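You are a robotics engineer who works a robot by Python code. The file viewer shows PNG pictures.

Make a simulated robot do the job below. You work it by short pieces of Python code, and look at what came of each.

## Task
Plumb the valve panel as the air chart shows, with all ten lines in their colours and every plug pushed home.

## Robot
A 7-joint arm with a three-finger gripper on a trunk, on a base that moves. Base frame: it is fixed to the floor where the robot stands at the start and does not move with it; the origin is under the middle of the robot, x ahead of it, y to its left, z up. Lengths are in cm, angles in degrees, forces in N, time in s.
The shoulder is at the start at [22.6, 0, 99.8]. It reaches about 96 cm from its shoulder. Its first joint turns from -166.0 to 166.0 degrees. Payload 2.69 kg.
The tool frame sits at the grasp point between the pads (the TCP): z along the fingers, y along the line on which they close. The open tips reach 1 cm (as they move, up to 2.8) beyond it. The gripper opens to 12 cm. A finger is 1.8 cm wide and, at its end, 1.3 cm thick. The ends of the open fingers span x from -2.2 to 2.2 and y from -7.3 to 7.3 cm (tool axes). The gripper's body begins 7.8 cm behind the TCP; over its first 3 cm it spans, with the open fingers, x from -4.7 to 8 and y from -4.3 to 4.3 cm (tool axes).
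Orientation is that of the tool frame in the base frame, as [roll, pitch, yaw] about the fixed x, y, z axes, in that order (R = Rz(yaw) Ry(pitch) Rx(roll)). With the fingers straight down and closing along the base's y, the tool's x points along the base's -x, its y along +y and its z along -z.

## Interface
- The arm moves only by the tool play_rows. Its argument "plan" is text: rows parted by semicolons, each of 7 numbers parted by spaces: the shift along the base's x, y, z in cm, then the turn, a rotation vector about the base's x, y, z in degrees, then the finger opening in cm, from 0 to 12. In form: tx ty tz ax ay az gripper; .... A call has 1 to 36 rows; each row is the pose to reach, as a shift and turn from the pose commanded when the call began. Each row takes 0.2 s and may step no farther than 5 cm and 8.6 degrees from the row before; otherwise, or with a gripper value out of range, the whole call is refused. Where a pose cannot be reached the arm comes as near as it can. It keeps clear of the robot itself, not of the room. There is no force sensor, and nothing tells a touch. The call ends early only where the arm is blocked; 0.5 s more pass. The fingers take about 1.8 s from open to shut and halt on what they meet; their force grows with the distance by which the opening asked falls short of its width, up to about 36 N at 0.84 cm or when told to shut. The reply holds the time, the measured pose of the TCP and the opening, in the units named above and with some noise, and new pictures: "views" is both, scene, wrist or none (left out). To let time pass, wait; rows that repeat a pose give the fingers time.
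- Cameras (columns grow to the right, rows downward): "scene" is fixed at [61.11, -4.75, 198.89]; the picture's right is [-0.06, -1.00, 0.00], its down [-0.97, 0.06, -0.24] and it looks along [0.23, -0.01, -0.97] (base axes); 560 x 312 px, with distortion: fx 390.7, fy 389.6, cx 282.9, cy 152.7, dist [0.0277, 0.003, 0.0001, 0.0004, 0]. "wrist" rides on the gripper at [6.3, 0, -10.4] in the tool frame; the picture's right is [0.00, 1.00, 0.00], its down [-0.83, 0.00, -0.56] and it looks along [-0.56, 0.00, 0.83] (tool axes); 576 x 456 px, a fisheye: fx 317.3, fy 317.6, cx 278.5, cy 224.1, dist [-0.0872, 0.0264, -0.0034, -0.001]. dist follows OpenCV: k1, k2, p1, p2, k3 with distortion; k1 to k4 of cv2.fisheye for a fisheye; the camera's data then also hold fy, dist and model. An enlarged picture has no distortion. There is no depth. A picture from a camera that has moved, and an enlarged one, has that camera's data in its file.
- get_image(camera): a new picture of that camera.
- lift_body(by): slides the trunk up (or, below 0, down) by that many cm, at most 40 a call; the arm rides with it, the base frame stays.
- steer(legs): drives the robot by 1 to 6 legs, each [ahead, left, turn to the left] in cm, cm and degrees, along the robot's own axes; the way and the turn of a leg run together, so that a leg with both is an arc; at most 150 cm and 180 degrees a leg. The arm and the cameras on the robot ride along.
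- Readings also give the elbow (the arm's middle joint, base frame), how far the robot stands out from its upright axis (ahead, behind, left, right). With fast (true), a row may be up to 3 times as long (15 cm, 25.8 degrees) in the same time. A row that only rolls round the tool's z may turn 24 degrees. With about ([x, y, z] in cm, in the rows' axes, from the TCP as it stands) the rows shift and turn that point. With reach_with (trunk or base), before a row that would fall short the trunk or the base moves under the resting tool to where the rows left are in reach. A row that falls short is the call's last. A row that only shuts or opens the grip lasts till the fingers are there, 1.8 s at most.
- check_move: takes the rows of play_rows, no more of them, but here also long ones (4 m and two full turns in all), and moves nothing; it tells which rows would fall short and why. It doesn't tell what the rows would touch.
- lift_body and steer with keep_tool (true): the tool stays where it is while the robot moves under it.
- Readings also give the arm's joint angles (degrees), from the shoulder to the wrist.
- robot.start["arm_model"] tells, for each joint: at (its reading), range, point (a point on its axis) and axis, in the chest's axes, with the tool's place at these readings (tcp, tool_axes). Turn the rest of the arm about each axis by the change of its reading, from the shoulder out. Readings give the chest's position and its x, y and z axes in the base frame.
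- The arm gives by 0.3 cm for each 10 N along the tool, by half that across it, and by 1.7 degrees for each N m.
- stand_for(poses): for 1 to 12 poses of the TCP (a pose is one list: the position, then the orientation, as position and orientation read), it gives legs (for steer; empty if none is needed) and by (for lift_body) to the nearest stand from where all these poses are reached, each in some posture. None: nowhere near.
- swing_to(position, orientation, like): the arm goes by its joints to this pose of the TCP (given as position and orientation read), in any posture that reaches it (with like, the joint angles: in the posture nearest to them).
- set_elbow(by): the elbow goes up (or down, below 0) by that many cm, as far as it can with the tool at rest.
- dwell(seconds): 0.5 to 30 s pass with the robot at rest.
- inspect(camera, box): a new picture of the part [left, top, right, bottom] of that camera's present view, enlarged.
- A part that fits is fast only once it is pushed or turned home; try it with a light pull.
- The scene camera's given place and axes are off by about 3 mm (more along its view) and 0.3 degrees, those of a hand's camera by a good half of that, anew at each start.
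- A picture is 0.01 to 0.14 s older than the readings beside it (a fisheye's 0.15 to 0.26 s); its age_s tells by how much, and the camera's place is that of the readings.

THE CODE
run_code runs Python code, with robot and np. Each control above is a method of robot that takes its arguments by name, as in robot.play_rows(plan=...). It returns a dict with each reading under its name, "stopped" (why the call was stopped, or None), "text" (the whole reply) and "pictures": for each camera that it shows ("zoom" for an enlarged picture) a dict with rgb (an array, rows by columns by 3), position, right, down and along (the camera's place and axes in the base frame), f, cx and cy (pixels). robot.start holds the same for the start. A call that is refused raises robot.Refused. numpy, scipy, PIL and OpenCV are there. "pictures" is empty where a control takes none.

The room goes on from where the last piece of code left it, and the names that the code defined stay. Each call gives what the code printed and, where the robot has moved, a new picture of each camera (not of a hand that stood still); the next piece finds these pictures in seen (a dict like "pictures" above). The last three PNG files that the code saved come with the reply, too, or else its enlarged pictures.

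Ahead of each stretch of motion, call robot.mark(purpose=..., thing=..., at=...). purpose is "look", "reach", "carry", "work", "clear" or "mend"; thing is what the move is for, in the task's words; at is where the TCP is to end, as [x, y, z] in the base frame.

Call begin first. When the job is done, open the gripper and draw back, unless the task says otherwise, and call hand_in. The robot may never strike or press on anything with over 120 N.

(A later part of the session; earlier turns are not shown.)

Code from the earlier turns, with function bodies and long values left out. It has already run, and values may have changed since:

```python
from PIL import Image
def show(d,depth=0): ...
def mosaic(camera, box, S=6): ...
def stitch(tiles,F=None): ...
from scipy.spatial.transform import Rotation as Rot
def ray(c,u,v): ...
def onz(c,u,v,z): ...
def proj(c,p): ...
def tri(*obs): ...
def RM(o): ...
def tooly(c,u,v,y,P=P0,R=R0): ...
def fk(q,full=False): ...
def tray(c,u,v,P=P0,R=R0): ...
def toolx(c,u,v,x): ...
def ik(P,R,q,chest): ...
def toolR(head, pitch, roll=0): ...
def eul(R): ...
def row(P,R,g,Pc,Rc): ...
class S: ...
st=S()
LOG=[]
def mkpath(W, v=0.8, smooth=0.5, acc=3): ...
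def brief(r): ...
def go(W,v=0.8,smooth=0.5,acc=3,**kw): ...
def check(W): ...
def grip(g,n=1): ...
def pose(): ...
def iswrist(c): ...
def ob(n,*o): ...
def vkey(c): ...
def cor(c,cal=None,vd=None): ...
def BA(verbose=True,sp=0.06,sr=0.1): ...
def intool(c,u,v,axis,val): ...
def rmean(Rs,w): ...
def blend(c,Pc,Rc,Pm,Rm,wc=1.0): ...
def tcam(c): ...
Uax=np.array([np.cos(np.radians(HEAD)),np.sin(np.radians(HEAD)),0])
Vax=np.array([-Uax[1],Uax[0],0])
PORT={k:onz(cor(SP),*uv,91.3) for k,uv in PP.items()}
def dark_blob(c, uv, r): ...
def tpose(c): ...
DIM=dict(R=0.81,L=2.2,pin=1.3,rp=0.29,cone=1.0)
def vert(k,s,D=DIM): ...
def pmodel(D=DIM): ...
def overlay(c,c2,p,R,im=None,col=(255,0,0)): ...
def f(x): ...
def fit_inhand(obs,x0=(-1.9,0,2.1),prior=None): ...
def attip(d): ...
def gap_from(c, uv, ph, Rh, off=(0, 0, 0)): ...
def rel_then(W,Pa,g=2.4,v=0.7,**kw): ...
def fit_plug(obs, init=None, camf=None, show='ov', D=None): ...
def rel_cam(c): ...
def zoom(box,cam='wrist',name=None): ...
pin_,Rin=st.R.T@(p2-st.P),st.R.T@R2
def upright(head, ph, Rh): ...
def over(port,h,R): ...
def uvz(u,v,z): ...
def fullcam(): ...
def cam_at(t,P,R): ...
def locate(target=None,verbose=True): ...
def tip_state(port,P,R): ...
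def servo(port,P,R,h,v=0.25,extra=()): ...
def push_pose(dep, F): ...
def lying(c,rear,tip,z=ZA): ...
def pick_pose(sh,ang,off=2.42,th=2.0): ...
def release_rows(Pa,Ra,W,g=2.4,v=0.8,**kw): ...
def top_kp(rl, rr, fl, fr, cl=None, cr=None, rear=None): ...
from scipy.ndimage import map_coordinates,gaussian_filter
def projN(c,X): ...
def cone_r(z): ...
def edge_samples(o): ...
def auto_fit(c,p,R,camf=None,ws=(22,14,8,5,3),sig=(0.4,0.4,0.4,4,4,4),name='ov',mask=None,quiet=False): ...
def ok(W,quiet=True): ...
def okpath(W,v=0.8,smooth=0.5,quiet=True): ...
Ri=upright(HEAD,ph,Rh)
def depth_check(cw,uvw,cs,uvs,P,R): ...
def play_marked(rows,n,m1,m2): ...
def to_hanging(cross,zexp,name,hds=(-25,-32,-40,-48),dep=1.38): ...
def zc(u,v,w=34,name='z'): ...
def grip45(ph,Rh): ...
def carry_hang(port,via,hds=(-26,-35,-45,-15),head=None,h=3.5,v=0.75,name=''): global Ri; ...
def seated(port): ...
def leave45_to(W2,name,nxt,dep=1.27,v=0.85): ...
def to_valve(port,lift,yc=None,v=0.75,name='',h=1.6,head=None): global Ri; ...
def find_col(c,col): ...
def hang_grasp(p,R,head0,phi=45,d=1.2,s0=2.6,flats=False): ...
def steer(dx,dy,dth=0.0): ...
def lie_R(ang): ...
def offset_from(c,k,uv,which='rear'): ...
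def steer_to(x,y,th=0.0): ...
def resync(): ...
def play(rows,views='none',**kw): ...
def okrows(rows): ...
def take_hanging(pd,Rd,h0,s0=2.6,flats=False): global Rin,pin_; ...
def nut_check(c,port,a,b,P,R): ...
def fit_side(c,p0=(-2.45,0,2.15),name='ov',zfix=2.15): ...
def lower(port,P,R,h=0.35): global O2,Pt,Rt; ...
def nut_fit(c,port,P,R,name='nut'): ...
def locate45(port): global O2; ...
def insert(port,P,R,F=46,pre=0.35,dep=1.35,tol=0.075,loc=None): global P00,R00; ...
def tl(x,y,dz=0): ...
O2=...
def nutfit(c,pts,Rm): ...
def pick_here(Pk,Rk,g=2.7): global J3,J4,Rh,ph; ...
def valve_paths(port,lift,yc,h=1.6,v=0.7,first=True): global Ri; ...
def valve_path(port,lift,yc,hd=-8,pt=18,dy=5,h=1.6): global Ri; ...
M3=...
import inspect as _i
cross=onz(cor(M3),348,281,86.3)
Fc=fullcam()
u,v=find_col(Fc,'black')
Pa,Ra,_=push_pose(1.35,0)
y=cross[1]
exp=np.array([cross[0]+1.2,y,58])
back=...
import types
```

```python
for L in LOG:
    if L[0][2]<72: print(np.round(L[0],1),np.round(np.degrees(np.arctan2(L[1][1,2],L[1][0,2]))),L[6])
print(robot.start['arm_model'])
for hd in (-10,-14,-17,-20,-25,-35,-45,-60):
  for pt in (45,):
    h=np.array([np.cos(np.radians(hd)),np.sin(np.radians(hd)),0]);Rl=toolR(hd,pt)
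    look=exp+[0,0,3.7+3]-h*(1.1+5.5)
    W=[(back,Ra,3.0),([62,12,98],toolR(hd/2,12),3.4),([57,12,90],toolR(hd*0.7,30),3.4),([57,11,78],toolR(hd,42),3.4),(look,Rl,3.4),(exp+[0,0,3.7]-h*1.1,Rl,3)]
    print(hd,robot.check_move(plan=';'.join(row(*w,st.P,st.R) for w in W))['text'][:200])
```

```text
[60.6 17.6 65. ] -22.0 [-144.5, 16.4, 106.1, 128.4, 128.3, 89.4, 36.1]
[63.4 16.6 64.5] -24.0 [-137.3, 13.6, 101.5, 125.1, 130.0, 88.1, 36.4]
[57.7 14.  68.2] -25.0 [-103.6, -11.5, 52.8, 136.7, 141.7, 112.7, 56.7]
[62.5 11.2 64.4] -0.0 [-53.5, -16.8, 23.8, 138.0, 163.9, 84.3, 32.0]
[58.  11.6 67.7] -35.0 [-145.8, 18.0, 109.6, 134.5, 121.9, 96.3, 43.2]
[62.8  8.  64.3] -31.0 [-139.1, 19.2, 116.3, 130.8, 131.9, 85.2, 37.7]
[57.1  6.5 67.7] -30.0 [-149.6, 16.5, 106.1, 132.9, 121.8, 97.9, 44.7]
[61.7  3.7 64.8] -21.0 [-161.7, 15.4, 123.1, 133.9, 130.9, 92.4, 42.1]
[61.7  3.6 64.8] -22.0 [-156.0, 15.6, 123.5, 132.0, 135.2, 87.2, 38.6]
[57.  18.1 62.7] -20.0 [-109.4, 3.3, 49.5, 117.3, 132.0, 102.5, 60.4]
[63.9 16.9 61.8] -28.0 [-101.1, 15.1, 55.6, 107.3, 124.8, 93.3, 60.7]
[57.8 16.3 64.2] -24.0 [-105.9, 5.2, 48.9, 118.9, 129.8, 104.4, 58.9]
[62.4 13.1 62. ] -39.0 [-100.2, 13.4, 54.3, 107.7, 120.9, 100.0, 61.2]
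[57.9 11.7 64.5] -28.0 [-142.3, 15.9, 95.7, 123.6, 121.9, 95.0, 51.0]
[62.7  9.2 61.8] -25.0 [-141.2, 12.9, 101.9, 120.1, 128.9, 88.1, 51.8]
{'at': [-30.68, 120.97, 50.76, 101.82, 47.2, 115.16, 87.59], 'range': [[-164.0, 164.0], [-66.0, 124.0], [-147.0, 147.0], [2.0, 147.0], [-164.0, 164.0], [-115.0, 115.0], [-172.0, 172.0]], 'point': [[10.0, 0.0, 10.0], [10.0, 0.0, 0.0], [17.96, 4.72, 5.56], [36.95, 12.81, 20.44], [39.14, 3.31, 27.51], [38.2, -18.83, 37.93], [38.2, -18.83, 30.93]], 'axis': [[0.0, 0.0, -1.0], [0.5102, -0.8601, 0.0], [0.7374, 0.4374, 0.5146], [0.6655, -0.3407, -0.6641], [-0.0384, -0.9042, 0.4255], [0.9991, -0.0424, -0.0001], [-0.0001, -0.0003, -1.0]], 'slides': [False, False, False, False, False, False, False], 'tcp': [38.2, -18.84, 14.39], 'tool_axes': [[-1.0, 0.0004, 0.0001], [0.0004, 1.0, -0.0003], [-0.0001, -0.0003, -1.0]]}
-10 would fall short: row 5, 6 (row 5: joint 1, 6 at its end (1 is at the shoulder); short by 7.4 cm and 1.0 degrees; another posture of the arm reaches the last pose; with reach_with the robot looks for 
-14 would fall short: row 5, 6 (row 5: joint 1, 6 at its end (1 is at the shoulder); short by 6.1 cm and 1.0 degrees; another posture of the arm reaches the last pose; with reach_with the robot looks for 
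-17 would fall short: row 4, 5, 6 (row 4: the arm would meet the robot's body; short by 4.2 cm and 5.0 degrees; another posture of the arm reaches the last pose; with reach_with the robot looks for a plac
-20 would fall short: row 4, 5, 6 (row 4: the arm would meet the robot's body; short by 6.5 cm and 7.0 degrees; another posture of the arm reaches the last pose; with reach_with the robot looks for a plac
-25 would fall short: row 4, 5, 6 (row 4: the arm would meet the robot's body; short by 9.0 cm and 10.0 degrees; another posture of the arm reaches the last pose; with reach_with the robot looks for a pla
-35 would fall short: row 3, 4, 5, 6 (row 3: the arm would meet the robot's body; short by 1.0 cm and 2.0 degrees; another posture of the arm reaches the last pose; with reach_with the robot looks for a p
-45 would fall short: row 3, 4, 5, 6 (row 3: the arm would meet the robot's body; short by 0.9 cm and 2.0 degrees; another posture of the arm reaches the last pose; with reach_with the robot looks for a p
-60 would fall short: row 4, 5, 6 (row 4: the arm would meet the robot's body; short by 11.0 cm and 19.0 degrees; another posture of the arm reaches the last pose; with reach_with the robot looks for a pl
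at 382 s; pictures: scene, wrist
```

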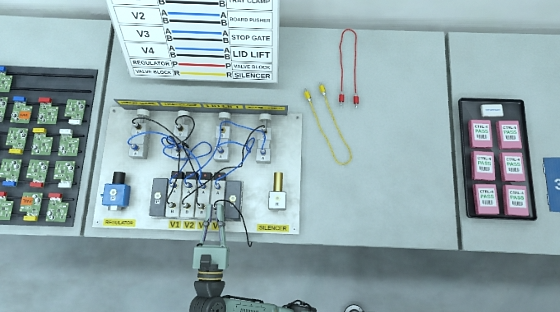

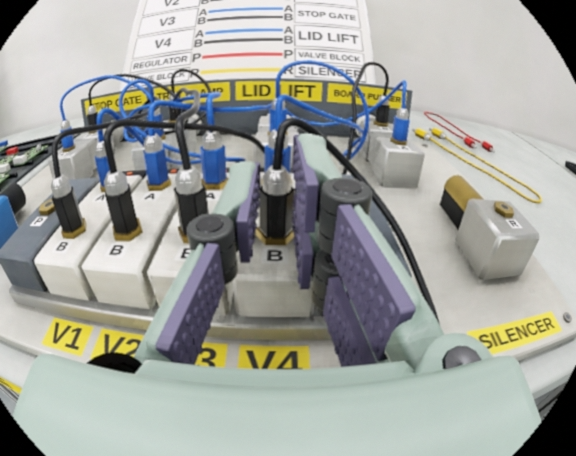

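```python
sh_=np.array([0,10,0])
for hd in (-20,-25,-30,-36):
    h=np.array([np.cos(np.radians(hd)),np.sin(np.radians(hd)),0]);Rl=toolR(hd,45)
    look=exp+[0,0,3.7+3]-h*(1.1+5.5)
    W=[(back,Ra,3.0),([60,14,98],toolR(hd/2,14),3.4),(np.array([57,6.5,90])+sh_,toolR(hd,30),3.4),(look+[-0.8,0.8,9]+sh_,Rl,3.4),(look+sh_,Rl,3.4),(exp+[0,0,3.7]-h*1.1+sh_,Rl,3)]
    print(hd,look,robot.check_move(plan=';'.join(row(*w,st.P,st.R) for w in W))['text'][:200])
print(Pa,back)
```

```text
-20 [57.45  6.29 64.7 ] would fall short: row 4, 5 (row 4: the arm would meet the robot's body; short by 12.2 cm and 12.0 degrees; another posture of the arm reaches the last pose; with reach_with the robot looks for a place
-25 [57.68  6.82 64.7 ] would fall short: row 4, 5, 6 (row 4: the arm would meet the robot's body; short by 15.1 cm and 14.0 degrees; another posture of the arm reaches the last pose; with reach_with the robot looks for a pl
-30 [57.94  7.33 64.7 ] would fall short: row 4, 5, 6 (row 4: the arm would meet the robot's body; short by 14.1 cm and 13.0 degrees; another posture of the arm reaches the last pose; with reach_with the robot looks for a pl
-36 [58.32  7.91 64.7 ] would fall short: row 4, 5, 6 (row 4: the arm would meet the robot's body; short by 7.8 cm and 7.0 degrees; another posture of the arm reaches the last pose; with reach_with the robot looks for a plac
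[69.72 12.62 93.94] [66.74 12.91 94.72]
at 382 s; pictures: scene, wrist
```

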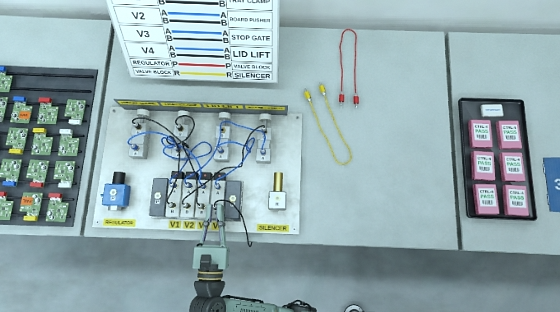

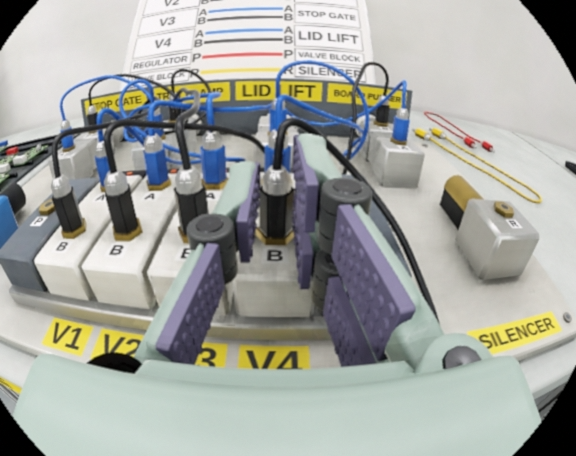

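```python
for i,L in enumerate(LOG):
    if L[0][2]<72 and LOG[i-1][0][2]>72:
        for j in (i-2,i-1,i):
            M=LOG[j];T=fk(np.array(M[6]));print(j,np.round(M[0],1),round(np.degrees(np.arctan2(M[1][1,2],M[1][0,2]))),M[6],'chest',np.round(M[3]-T[:3,3],1))
        print()
M=LOG[-1];T=fk(np.array(M[6]));print(np.round(M[0],1),M[6],'chest',np.round(M[3]-T[:3,3],1))
```

```text
15 [76.5 23.8 94.2] -6 [-92.9, 39.0, 63.3, 123.2, 125.3, 43.9, 3.3] chest [12.5 -0.1 99.8]
16 [55. 21. 75.] -30 [-122.3, 26.1, 71.7, 132.8, 107.2, 102.3, 36.3] chest [12.7 -0.1 99.8]
17 [60.6 17.6 65. ] -22 [-144.5, 16.4, 106.1, 128.4, 128.3, 89.4, 36.1] chest [12.6 -0.1 99.8]

31 [76.3 19.8 93.1] -6 [-82.1, 24.9, 52.2, 128.0, 131.7, 51.5, 11.3] chest [ 12.4   0.1 100.2]
32 [76.3 19.8 93.8] -6 [-82.0, 24.6, 52.1, 127.9, 131.7, 51.0, 11.6] chest [ 12.6   0.2 100.1]
33 [57.7 14.  68.2] -25 [-103.6, -11.5, 52.8, 136.7, 141.7, 112.7, 56.7] chest [ 12.5  -0.1 100.3]

44 [75.9 15.8 93.2] -6 [-84.5, 24.1, 59.5, 132.6, 139.0, 51.0, 4.9] chest [ 12.5   0.1 100.3]
45 [75.9 15.8 93.9] -6 [-84.4, 24.0, 59.4, 132.7, 139.2, 51.2, 4.9] chest [ 12.6   0.1 100.2]
46 [58.  11.6 67.7] -35 [-145.8, 18.0, 109.6, 134.5, 121.9, 96.3, 43.2] chest [ 12.6   0.  100.1]

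63 [75.5 11.9 92.9] -6 [-82.4, 23.7, 48.5, 127.5, 127.9, 53.5, 15.3] chest [ 12.8  -9.9 100.3]
64 [75.5 11.9 93.6] -6 [-82.4, 23.5, 48.4, 127.4, 127.6, 53.3, 15.8] chest [ 12.9 -10.  100.2]
65 [57.1  6.5 67.7] -30 [-149.6, 16.5, 106.1, 132.9, 121.8, 97.9, 44.7] chest [ 12.9  -9.9 100.2]

80 [71.1 24.4 93.1] -6 [-84.5, 27.2, 34.0, 115.6, 106.9, 59.1, 31.5] chest [ 13.   -9.9 100.6]
81 [71.1 24.4 93.8] -6 [-84.3, 27.0, 33.8, 115.8, 106.8, 59.0, 31.2] chest [ 13.2 -10.  100.3]
82 [57.  18.1 62.7] -20 [-109.4, 3.3, 49.5, 117.3, 132.0, 102.5, 60.4] chest [ 13.   -9.9 100.3]

96 [70.7 20.5 93.2] -6 [-83.2, 23.2, 34.5, 122.3, 112.4, 60.7, 27.8] chest [ 12.9  -9.8 100.4]
97 [70.7 20.5 93.8] -6 [-83.0, 23.1, 34.3, 122.2, 112.1, 60.2, 28.1] chest [ 13.2  -9.9 100.4]
98 [57.8 16.3 64.2] -24 [-105.9, 5.2, 48.9, 118.9, 129.8, 104.4, 58.9] chest [ 13.1  -9.9 100.3]

114 [70.2 16.5 93.3] -6 [-83.5, 18.9, 37.1, 128.5, 117.1, 61.0, 24.8] chest [ 13.1 -10.1 100.6]
115 [70.2 16.5 93.9] -6 [-83.3, 18.9, 36.9, 128.7, 117.3, 61.1, 24.1] chest [ 13.1 -10.  100.5]
116 [57.9 11.7 64.5] -28 [-142.3, 15.9, 95.7, 123.6, 121.9, 95.0, 51.0] chest [ 13.   -9.9 100.2]

[69.7 12.6 93.3] [-98.5, 15.8, 22.5, 127.0, 93.1, 80.1, 37.2] chest [ 28.5 -22.4 101.7]
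at 382 s; pictures: none, as the robot has not moved
```

```python
for dx in (12,15):
  sh_=np.array([dx,0,0])
  for hd in (-22,-28,-34):
    h=np.array([np.cos(np.radians(hd)),np.sin(np.radians(hd)),0]);Rl=toolR(hd,45)
    look=exp+[0,0,3.7+3]-h*(1.1+5.5)
    W=[(back,Ra,3.0),(np.array([55.5,10,86])+sh_,toolR(hd*0.8,28),3.4),(look+[-0.8,0.8,9]+sh_,Rl,3.4),(look+sh_,Rl,3.4),(exp+[0,0,3.7]-h*1.1+sh_,Rl,3)]
    print(dx,hd,look,okpath(W,0.8,quiet=False))
```

```text
every row is in reach
12 -22 [57.54  6.5  64.7 ] True
every row is in reach
12 -28 [57.83  7.13 64.7 ] True
every row is in reach
12 -34 [58.19  7.72 64.7 ] True
every row is in reach
15 -22 [57.54  6.5  64.7 ] True
every row is in reach
15 -28 [57.83  7.13 64.7 ] True
every row is in reach
15 -34 [58.19  7.72 64.7 ] True
at 382 s; pictures: scene, wrist
```

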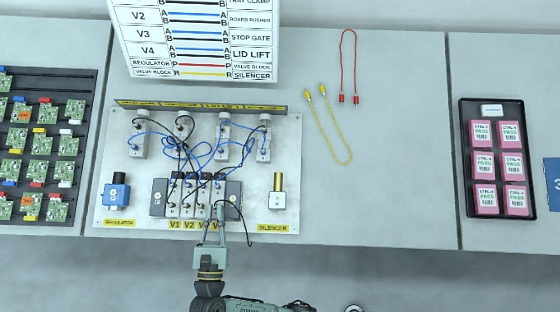

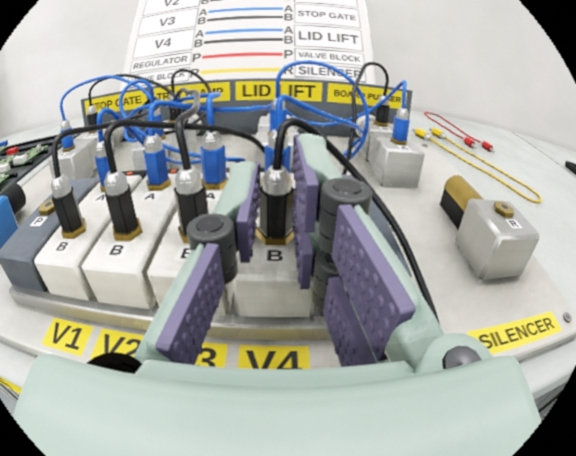

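```python
robot.mark(purpose='clear',thing='black line V4 B - LID LIFT B, plug in the valve',at=[float(back[0]-12),float(back[1]),float(back[2])])
play(release_rows(Pa,Ra,[(back,Ra,3.0)],v=0.8))
steer(-12,0);resync()
hd=-28;h=np.array([np.cos(np.radians(hd)),np.sin(np.radians(hd)),0]);Rl=toolR(hd,45)
look=exp+[0,0,3.7+3]-h*(1.1+5.5)
W=[(np.array([55.5,10,86]),toolR(hd*0.8,28),3.4),(look+[-0.8,0.8,9],Rl,3.4),(look,Rl,3.4)]
if okpath(W,0.8,quiet=False):
    robot.mark(purpose='reach',thing='black line V4 B - LID LIFT B, free plug',at=[float(x) for x in exp+[-1,0.5,3.7]])
    go(W,v=0.8)
    Fc=fullcam();u,v=find_col(Fc,'black');print(u,v);N1=zc(u,v-6,name='n1')
```

```text
t 384.4 P [66.69 13.05 94.57] dP [-0.05  0.14 -0.15] dR [-0.34  0.25  0.25] gap 2.98 q [-101   16   20  128   89   83   36] elbow [37. -9. 68.] stop None
base [ 15.51 -21.73  -0.7 ] -> [  3.58 -21.88  -0.4 ] stopped None
t 385.9 P [54.79 13.   94.59] dP [ 0.16 -0.03 -0.13] dR [-0.33  0.22  0.05] gap 2.98 q [-101   16   20  128   89   83   36] elbow [25. -9. 68.] stop None
resync [ 0.24  0.02 -0.03]
every row is in reach
t 389.0 P [57.8   7.09 64.67] dP [-0.03 -0.04 -0.03] dR [-0.27 -0.2   0.06] gap 3.41 q [-131   18   75  113  116   99   60] elbow [ 21. -11.  68.] stop None
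273.6175438596491 130.5438596491228
at 389 s; pictures: scene, wrist, n1.png
```

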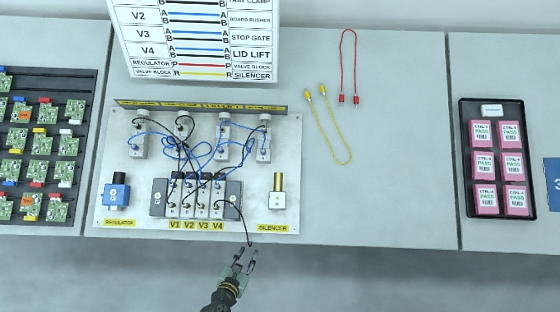

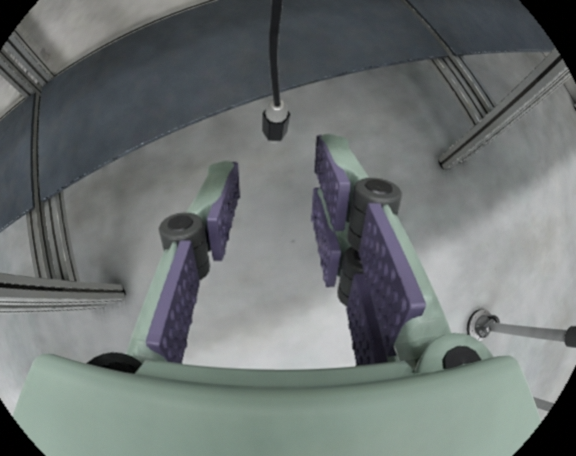

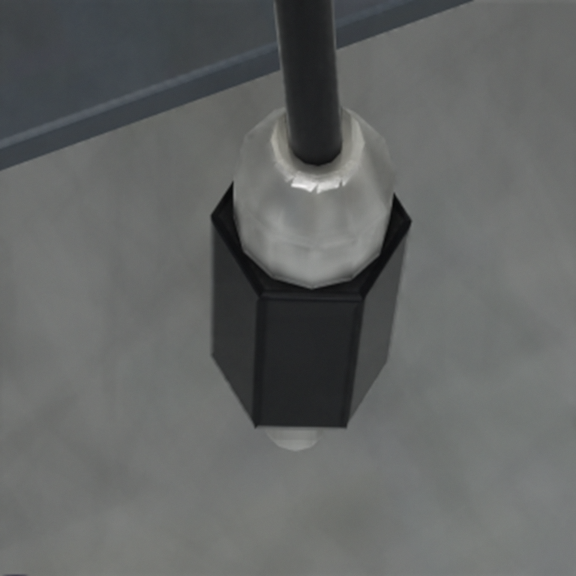

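```python
print(DIM)
pd,Rd=fit_plug([(N1,[(0,1,210,216),(1,1,259,298),(2,1,363,301),(3,1,412,222),(0,0,211,355),(1,0,255,428),(2,0,347,428),(3,0,388,360),('rear',315,148)])],camf=rel_cam,show=None)
print(pd,Rd[:,2])
Pg,Rg,fw=hang_grasp(pd,Rd,hd);print(Pg,st.P)
```

```text
{'R': 0.785, 'L': 2.2, 'pin': 1.33, 'rp': 0.27, 'cone': 1.0}
shoulder [63.48  4.25 58.95] +- [0.03 0.01 0.06] axis [-1.44 -2.04 57.25] +-0.3 res [ 0.   1.5  1.   1.  -1.7  0.3 -1.   0.5  0.3 -0.3  0.6 -0.4 -1.8  1.4  1.3 -1.5  1.3 -2.4]
[63.48  4.25 58.95] [-0.03 -0.04  1.  ]
heading -28
[62.38  4.65 62.67] [57.83  7.13 64.7 ]
at 389 s; pictures: none, as the robot has not moved
```

```python
N2=take_hanging(pd,Rd,hd);print(pin_,Rin[:,2])
```

```text
heading -28
every row is in reach
t 391.4 P [62.19  4.6  62.45] dP [-0.19 -0.05 -0.22] dR [0.08 0.03 0.13] gap 1.61 q [-130   14   79  113  123   94   61] elbow [ 23. -13.  67.] stop None
[-1.84  0.    3.44] [ 0.71  0.   -0.71]
at 391 s; pictures: scene, wrist, inhand.png
```

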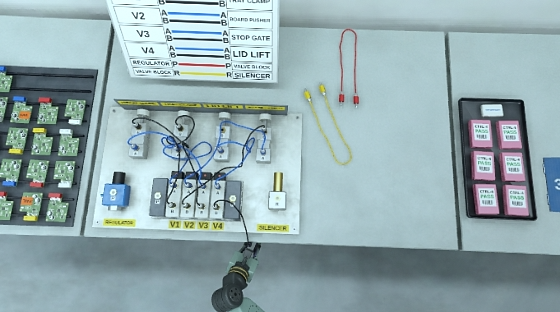

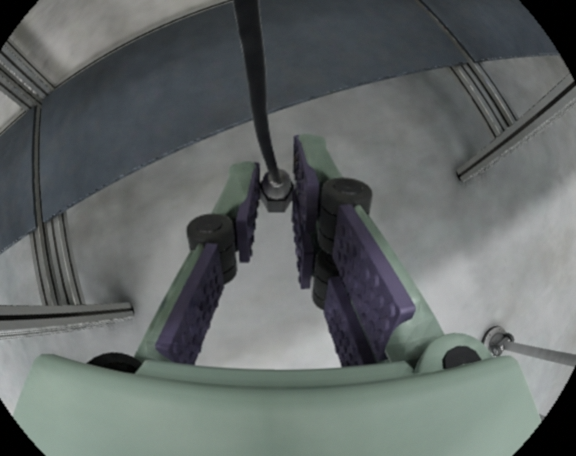

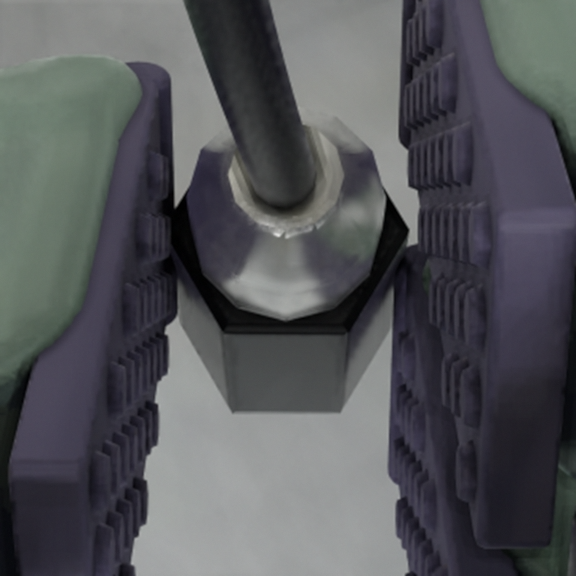

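```python
ph,Rh=fit_plug([(N2,[(0,1,170,232),(1,1,222,332),(2,1,350,333),(3,1,410,232),(1,0,232,412),(2,0,341,412),('rear',286,175)])],camf=tcam,show=None);grip45(ph,Rh)
Z=zoom([165,105,285,190],cam='scene',name='m1')
print(proj(cor(Z),PORT['LLB']))
Z2=zoom([203,110,253,165],cam='scene',name='m2')
```

```text
shoulder [-1.7   0.04  3.62] +- [0.03 0.01 0.05] axis [ 40.75  -0.01 -40.28] +-0.4 res [-4.  -2.7  3.3 -0.4 -1.7 -0.3 -0.5 -0.6  2.   0.3 -0.7  1.2  1.6  2.5]
s0 2.39 d 0.86  finger corner above shoulder 0.22
[269.24  91.17]
at 391 s; pictures: m1.png, m2.png
```

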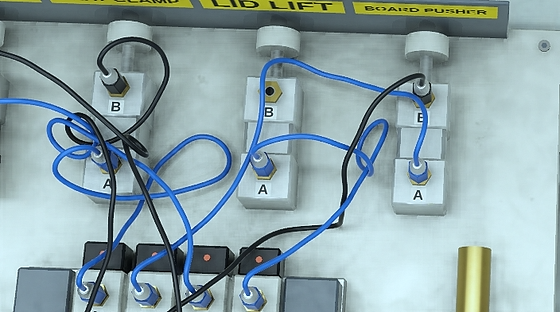

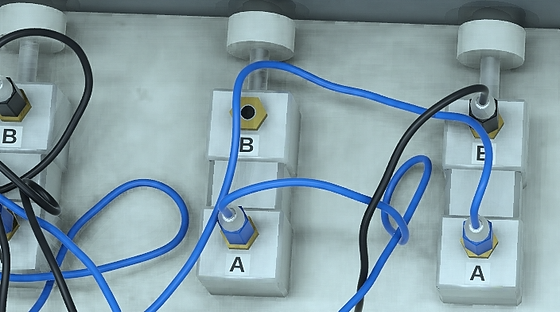

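```python
c=fullcam();print(c['tP'],c.get('Pg'),st.P)
N2=zoom([247,165,307,225],name='inhand')
p_,R_=auto_fit(N2,ph,Rh,name='ov');grip45(p_,R_)
```

```text
[62.26  4.64 62.59] [62.2   4.66 62.64] [62.38  4.65 62.67]
fit [-1.72  0.02  3.67] axis [ 40.49   0.18 -40.54] n 100 inl 53 med 1.23
s0 2.44 d 0.86  finger corner above shoulder 0.28
at 391 s; pictures: inhand.png, ov.png
```

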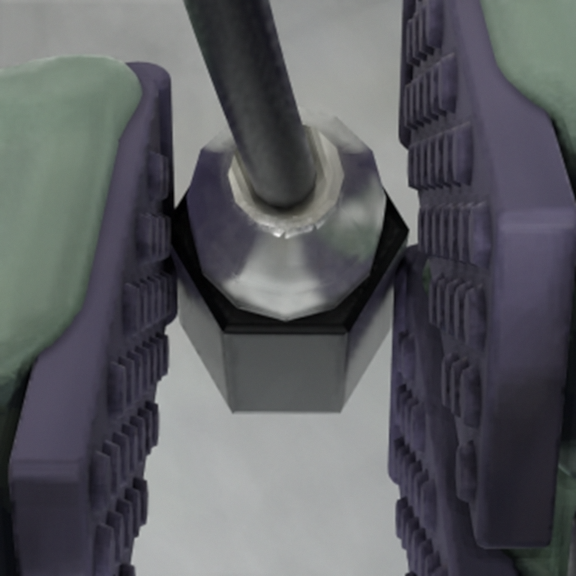

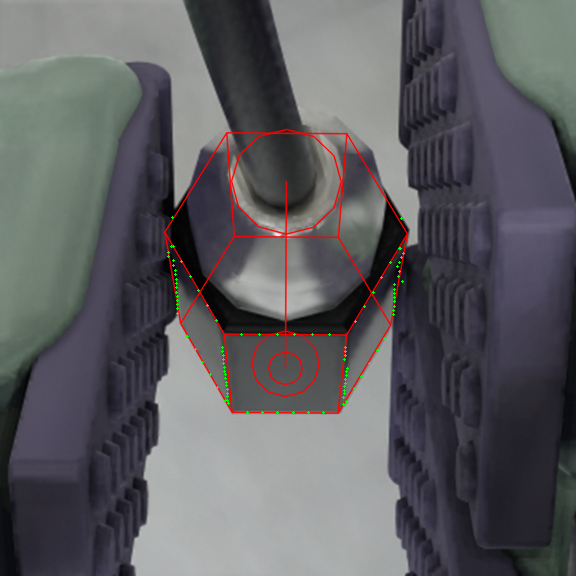

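```python
Pn=st.P+st.R@np.array([0.16,0.02,0.27])
robot.mark(purpose='mend',thing='black line V4 B - LID LIFT B, deeper grip on the free plug',at=[float(x) for x in Pn])
play([(st.P,st.R,2.3),(Pn,st.R,2.3),(Pn,st.R,2.3),(Pn,st.R,0.0)])
N2=zoom([247,165,307,225],name='inhand')
p_,R_=auto_fit(N2,(-1.86,0.03,3.4),Rh,name='ov');grip45(p_,R_)
```

```text
t 393.3 P [62.55  4.51 62.42] dP [-0.1   0.02 -0.17] dR [0.08 0.03 0.13] gap 1.61 q [-129   14   79  113  123   94   61] elbow [ 23. -12.  67.] stop None
fit [-1.65  0.02  3.05] axis [ 41.68  -0.78 -39.31] n 92 inl 52 med 1.29
s0 2.27 d 1.30  finger corner above shoulder -0.22
at 393 s; pictures: scene, wrist, inhand.png, ov.png
```

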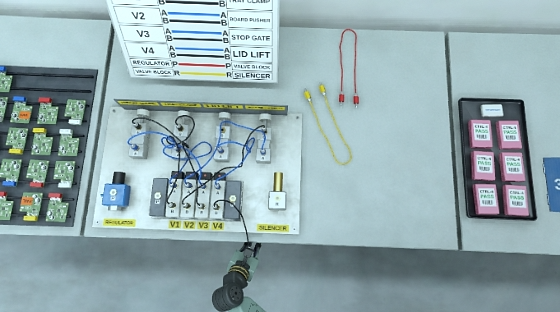

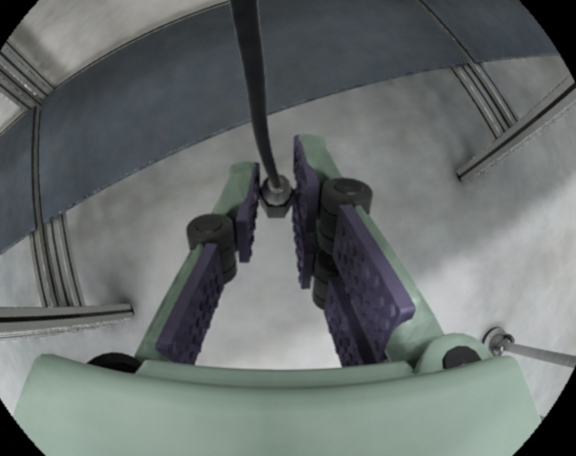

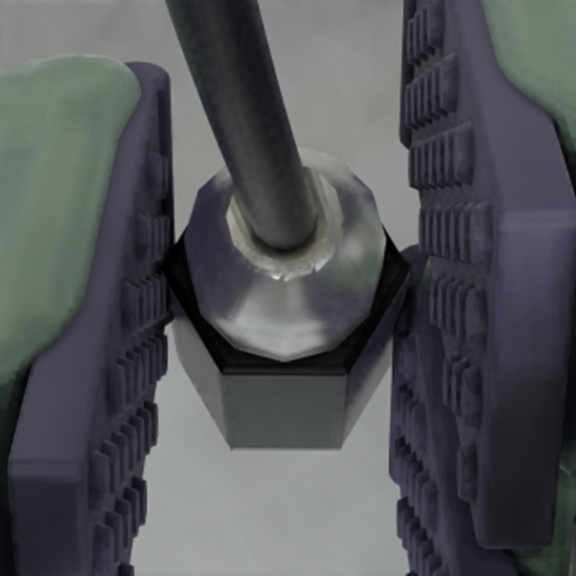

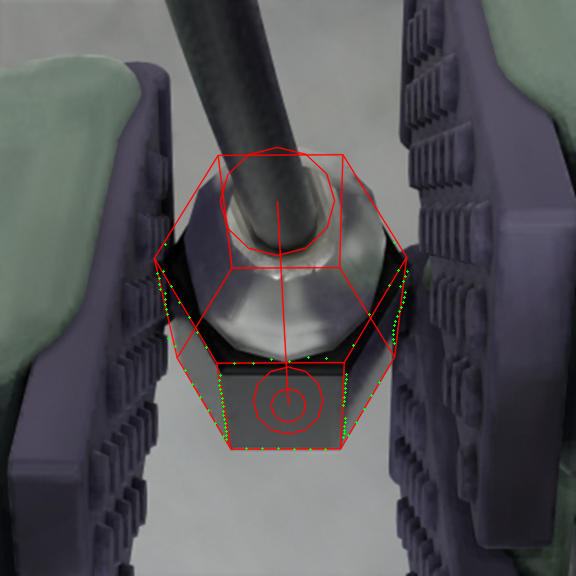

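```python
ph,Rh=fit_plug([(N2,[(0,1,163,269),(1,1,220,375),(2,1,349,375),(3,1,412,269),(1,0,231,449),(2,0,342,449),('rear',286,216)])],camf=tcam,show='ov');grip45(ph,Rh)
p_,R_=auto_fit(N2,ph,Rh,name='ov2',ws=(5,3));grip45(p_,R_)
```

```text
shoulder [-1.68  0.03  3.1 ] +- [0.03 0.01 0.05] axis [ 40.5   -0.09 -40.53] +-0.4 res [-2.4 -1.3  2.1 -1.2  0.1 -0.4  0.1  0.3  1.   0.1 -0.8  0.8 -0.1  1.7]
s0 2.38 d 1.39  finger corner above shoulder -0.16
fit [-1.75  0.02  3.21] axis [ 40.43   0.1  -40.61] n 100 inl 63 med 0.66
s0 2.48 d 1.35  finger corner above shoulder -0.03
at 393 s; pictures: ov.png, ov2.png
```

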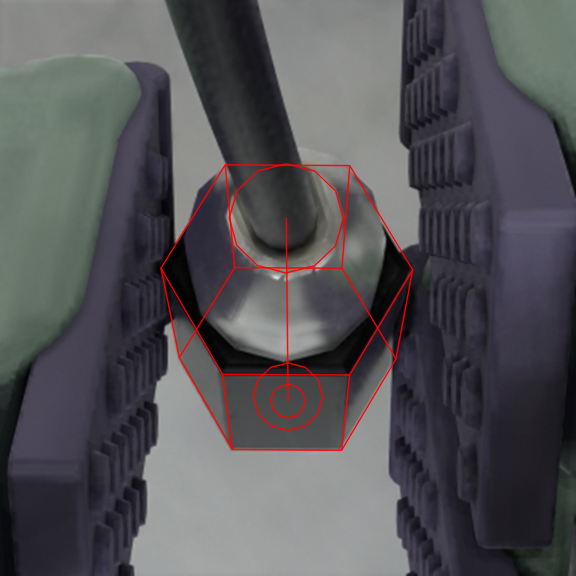

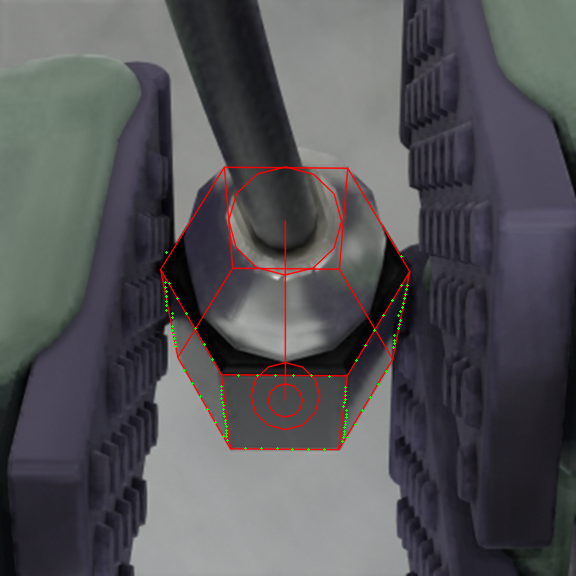

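```python
ph=(ph+p_)/2;Rh=rmean([Rh,R_],[1,1])
okk=carry_hang('LLB',[(0,-13,120),(12,-12.5,119),(15.5,-13.5,108)],hds=(-28,-33,-40,-48),name='black line V4 B - LID LIFT B',h=7)
if okk:
    Pt,Rt=locate('LLB');tip_state('LLB',Pt,Rt);O1=zoom([217,140,337,260],name='o1');Z=zoom([165,105,305,250],cam='scene',name='m1')
```

```text
every row is in reach
t 399.7 P [ 92.99  10.16 102.8 ] dP [ 0.05 -0.1  -0.32] dR [-0.28 -0.05  0.06] gap 1.61 q [-65  89  58  70 100  74   3] elbow [ 44.   9. 103.] stop None
holes {} 
 true-cmd [ 0.03 -0.05 -0.18] [-0.18 -0.03  0.06]
tip-port [ 0.03 -0.07  6.82] axis [-0.03  0.18]
at 400 s; pictures: scene, wrist, o1.png, m1.png
```

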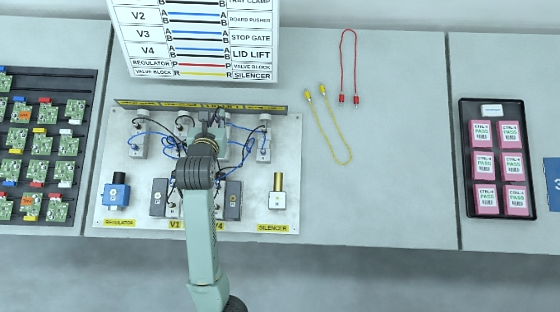

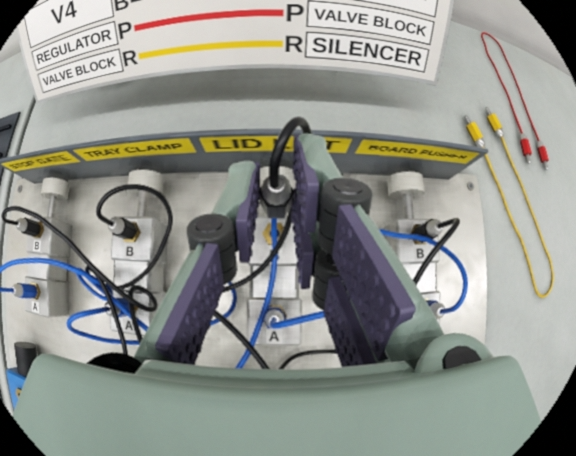

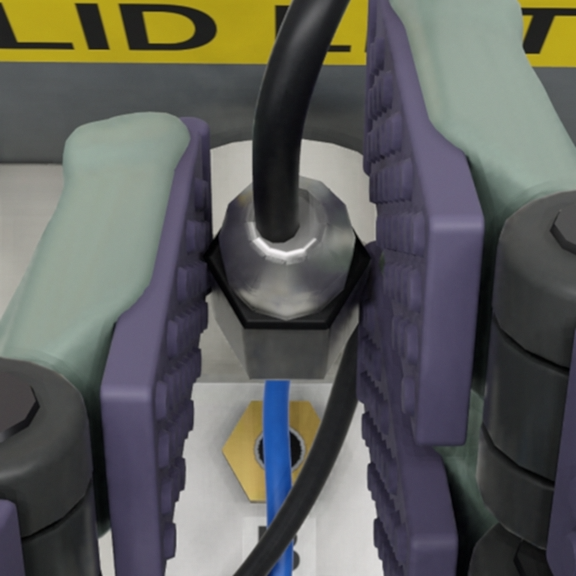

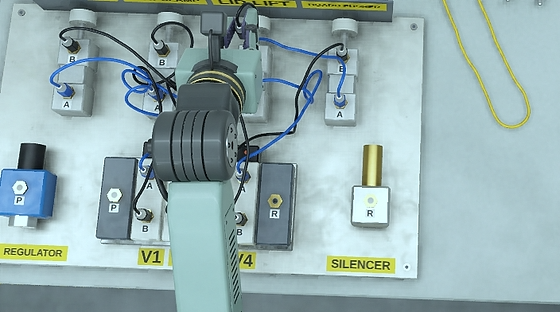

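```python
O1=zoom([237,190,317,270],name='o1')
t=cam_at(tcam(O1),Pt,Rt);im=O1['rgb'].astype(float)
bl=(im[...,2]>im[...,0]+60)&(im[...,2]>im[...,1]+30)
s2=cor(Z2);i2=Z2['rgb'].astype(float);b2=(i2[...,2]>i2[...,0]+70)&(i2[...,2]>i2[...,1]+30)
C=[]
for v in range(75,190,3):
    us=np.where(b2[v,215:250])[0]
    if len(us): C.append((215+us.mean(),v))
C=np.array(C);print('LLB in scene',proj(s2,PORT['LLB']))
off=np.array([247.5,112.5])-proj(s2,PORT['LLB']);print(off)
for v in (200,230,260,290,320,450,500,550):
    us=np.where(bl[v])[0]
    if len(us)<5: continue
    o,d=ray(t,us.mean(),v);best=[]
    for z in np.arange(91,100,0.1):
        p=o+d*(z-o[2])/d[2];uv=proj(s2,p)+off
        best.append((abs(uv[0]-np.interp(uv[1],C[:,1],C[:,0])),z,p))
    e,z,p=min(best,key=lambda b:b[0]);dist=(p-t['position'])@t['along']
    print(v,'w',len(us),'p-LLB',p-PORT['LLB'],'dia',len(us)*dist/O1['f'])
Z3=zoom([190,100,270,160],cam='scene',name='m2')
O0=zoom([177,100,377,380],name='o0')
```

```text
LLB in scene [247.13 112.36]
[0.37 0.14]
230 w 37 p-LLB [0.26 0.07 2.95] dia 0.3578501079457506
260 w 36 p-LLB [-0.07  0.11  3.15] dia 0.3438108057158425
290 w 38 p-LLB [-0.36  0.13  3.15] dia 0.36191736554390486
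320 w 38 p-LLB [-0.65  0.14  3.15] dia 0.3609311944266488
500 w 35 p-LLB [-2.33  0.26  2.85] dia 0.3319469714253733
550 w 39 p-LLB [-2.77  0.36  2.55] dia 0.3736261778051073
at 400 s; pictures: o1.png, m2.png, o0.png
```

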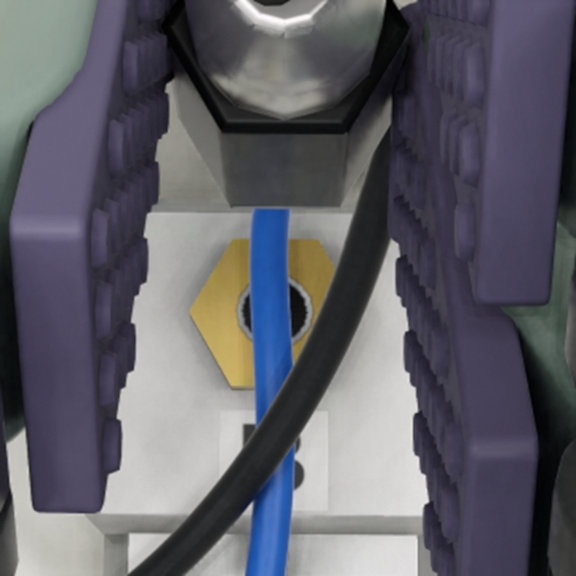

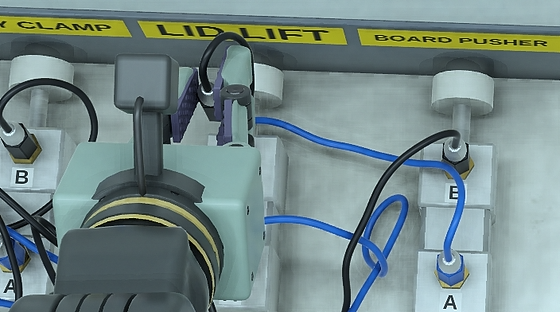

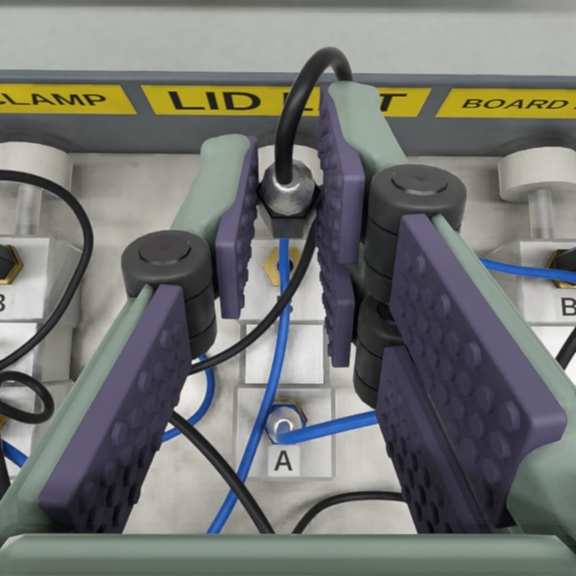

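```python
robot.mark(purpose='carry',thing='black line V4 B - LID LIFT B, plug to LLB beside the blue line',at=[float(x) for x in over('LLB',0.5,Ri)])
o_=-1.55*Vax-0.25*Uax
go([(over('LLB',4.8,Ri)+o_,Ri,0),(over('LLB',1.0,Ri)+o_,Ri,0)],v=0.35,smooth=0.25,acc=2)
O0=zoom([197,130,357,330],name='o0');O1=zoom([237,175,307,255],name='o1')
```

```text
t 401.6 P [92.45  8.61 97.02] dP [-0.09 -0.13 -0.1 ] dR [-0.35 -0.04 -0.01] gap 1.61 q [-68  82  61  78 105  71   0] elbow [43. 10. 99.] stop None
at 402 s; pictures: scene, wrist, o0.png, o1.png
```

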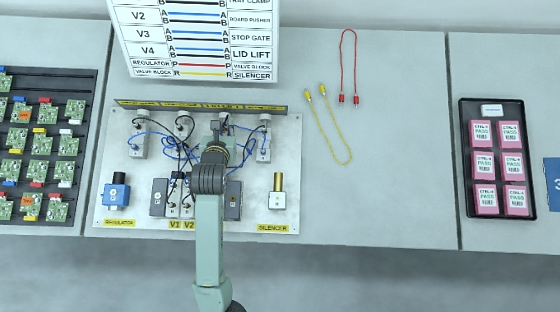

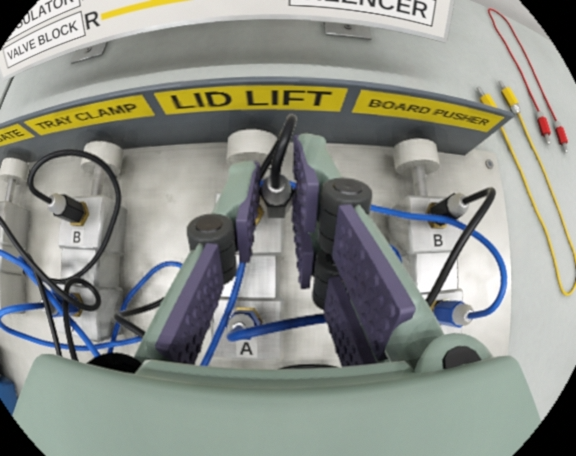

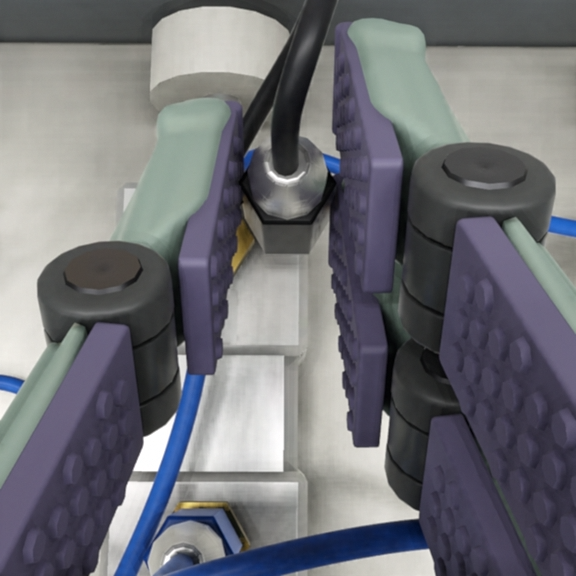

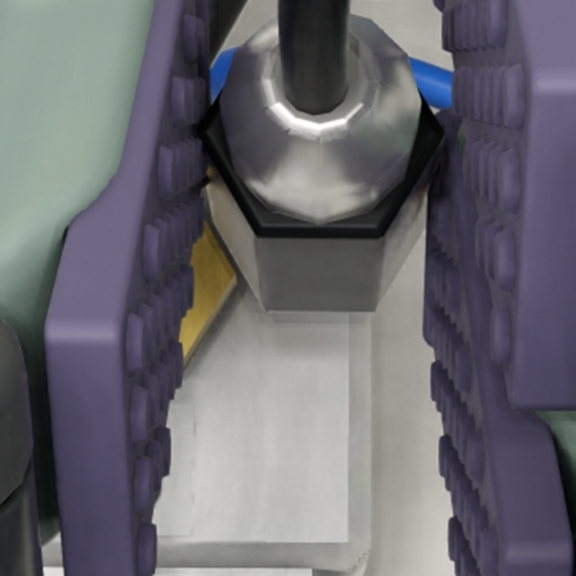

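```python
go([(over('LLB',0.55,Ri)+0.7*o_+[0,0.05,0.1],Ri,0),(over('LLB',0.45,Ri)+[0,0.1,0.1],Ri,0)],v=0.2,smooth=0.15,acc=1)
Pt,Rt=locate45('LLB');O0=zoom([197,130,357,330],name='o0');Image.fromarray(O2['rgb']).save('o1.png')
```

```text
t 402.8 P [92.97 10.13 96.61] dP [ 0.03 -0.23 -0.06] dR [-0.28 -0.05  0.06] gap 1.61 q [-67  82  61  75 104  70   3] elbow [43. 10. 98.] stop None
holes {} 
 true-cmd [ 0.   -0.09 -0.02] [-0.19 -0.02  0.08]
nut offset [-0.01 -0.09] points 9 good False
tip-port [ 0.   -0.01  0.53] axis [-0.02  0.19]
at 403 s; pictures: scene, wrist, nut.png, o0.png, o1.png
```

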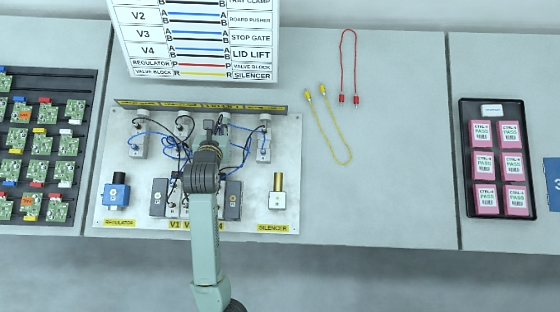

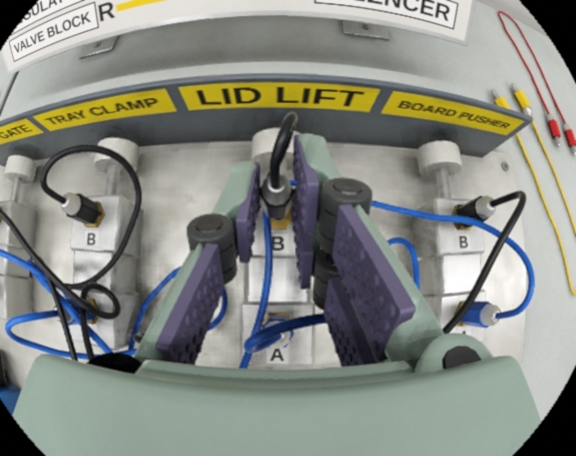

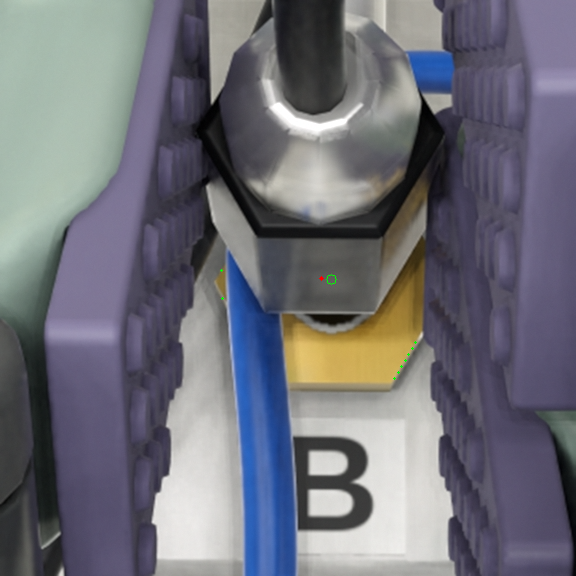

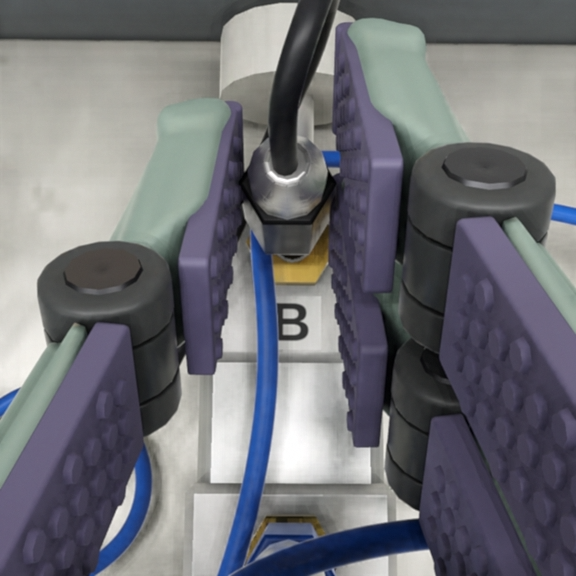

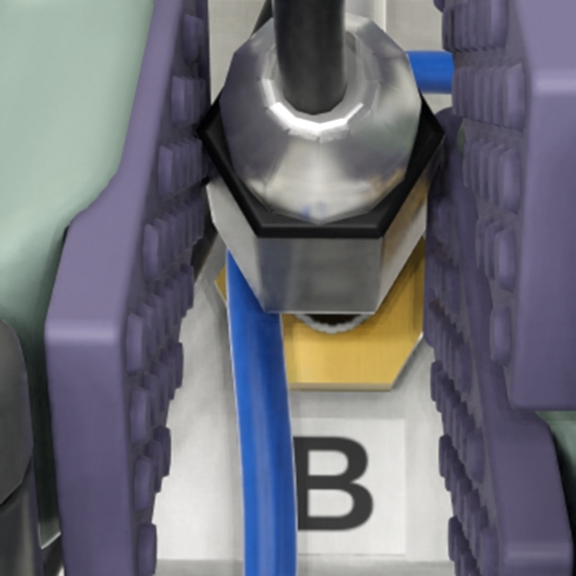

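```python
def blue_pts(box,name,axis,at,dia=0.39):
    O=zoom(box,name=name);t=cam_at(tcam(O),Pt,Rt);im=O['rgb'].astype(float)
    b=gaussian_filter((im[...,2]-im[...,0])/(im[...,2]+im[...,0]+10),0.7)
    for v in at:
        ln=b[v] if axis==0 else b[:,v]
        us=np.where(ln>0.3)[0]
        if len(us)<8: continue
        for g in np.split(us,np.where(np.diff(us)>3)[0]+1):
            if len(g)<15: continue
            w=len(g);uv=(g.mean(),v) if axis==0 else (v,g.mean())
            o,d=ray(t,*uv);dep=dia*O['f']/w;p=o+d*dep/(d@t['along'])-PORT['LLB']
            print(v,'w',w,'u,v,z %.2f %.2f %.2f'%(p@Uax,p@Vax,p[2]))
    return O
blue_pts([237,200,307,270],'o1',0,[130,200,300,400,500,560])
blue_pts([262,160,322,220],'o2',1,range(280,360,12))
Z3=zoom([190,100,270,160],cam='scene',name='m2')
```

```text
200 w 48 u,v,z -0.48 0.52 -0.10
300 w 50 u,v,z -1.39 0.42 0.44
400 w 50 u,v,z -2.15 0.38 0.29
500 w 51 u,v,z -2.94 0.39 0.47
560 w 51 u,v,z -3.39 0.42 0.38
280 w 37 u,v,z 3.34 -1.03 -4.63
292 w 38 u,v,z 3.14 -1.12 -4.06
304 w 39 u,v,z 2.96 -1.21 -3.52
at 403 s; pictures: o1.png, o2.png, m2.png
```

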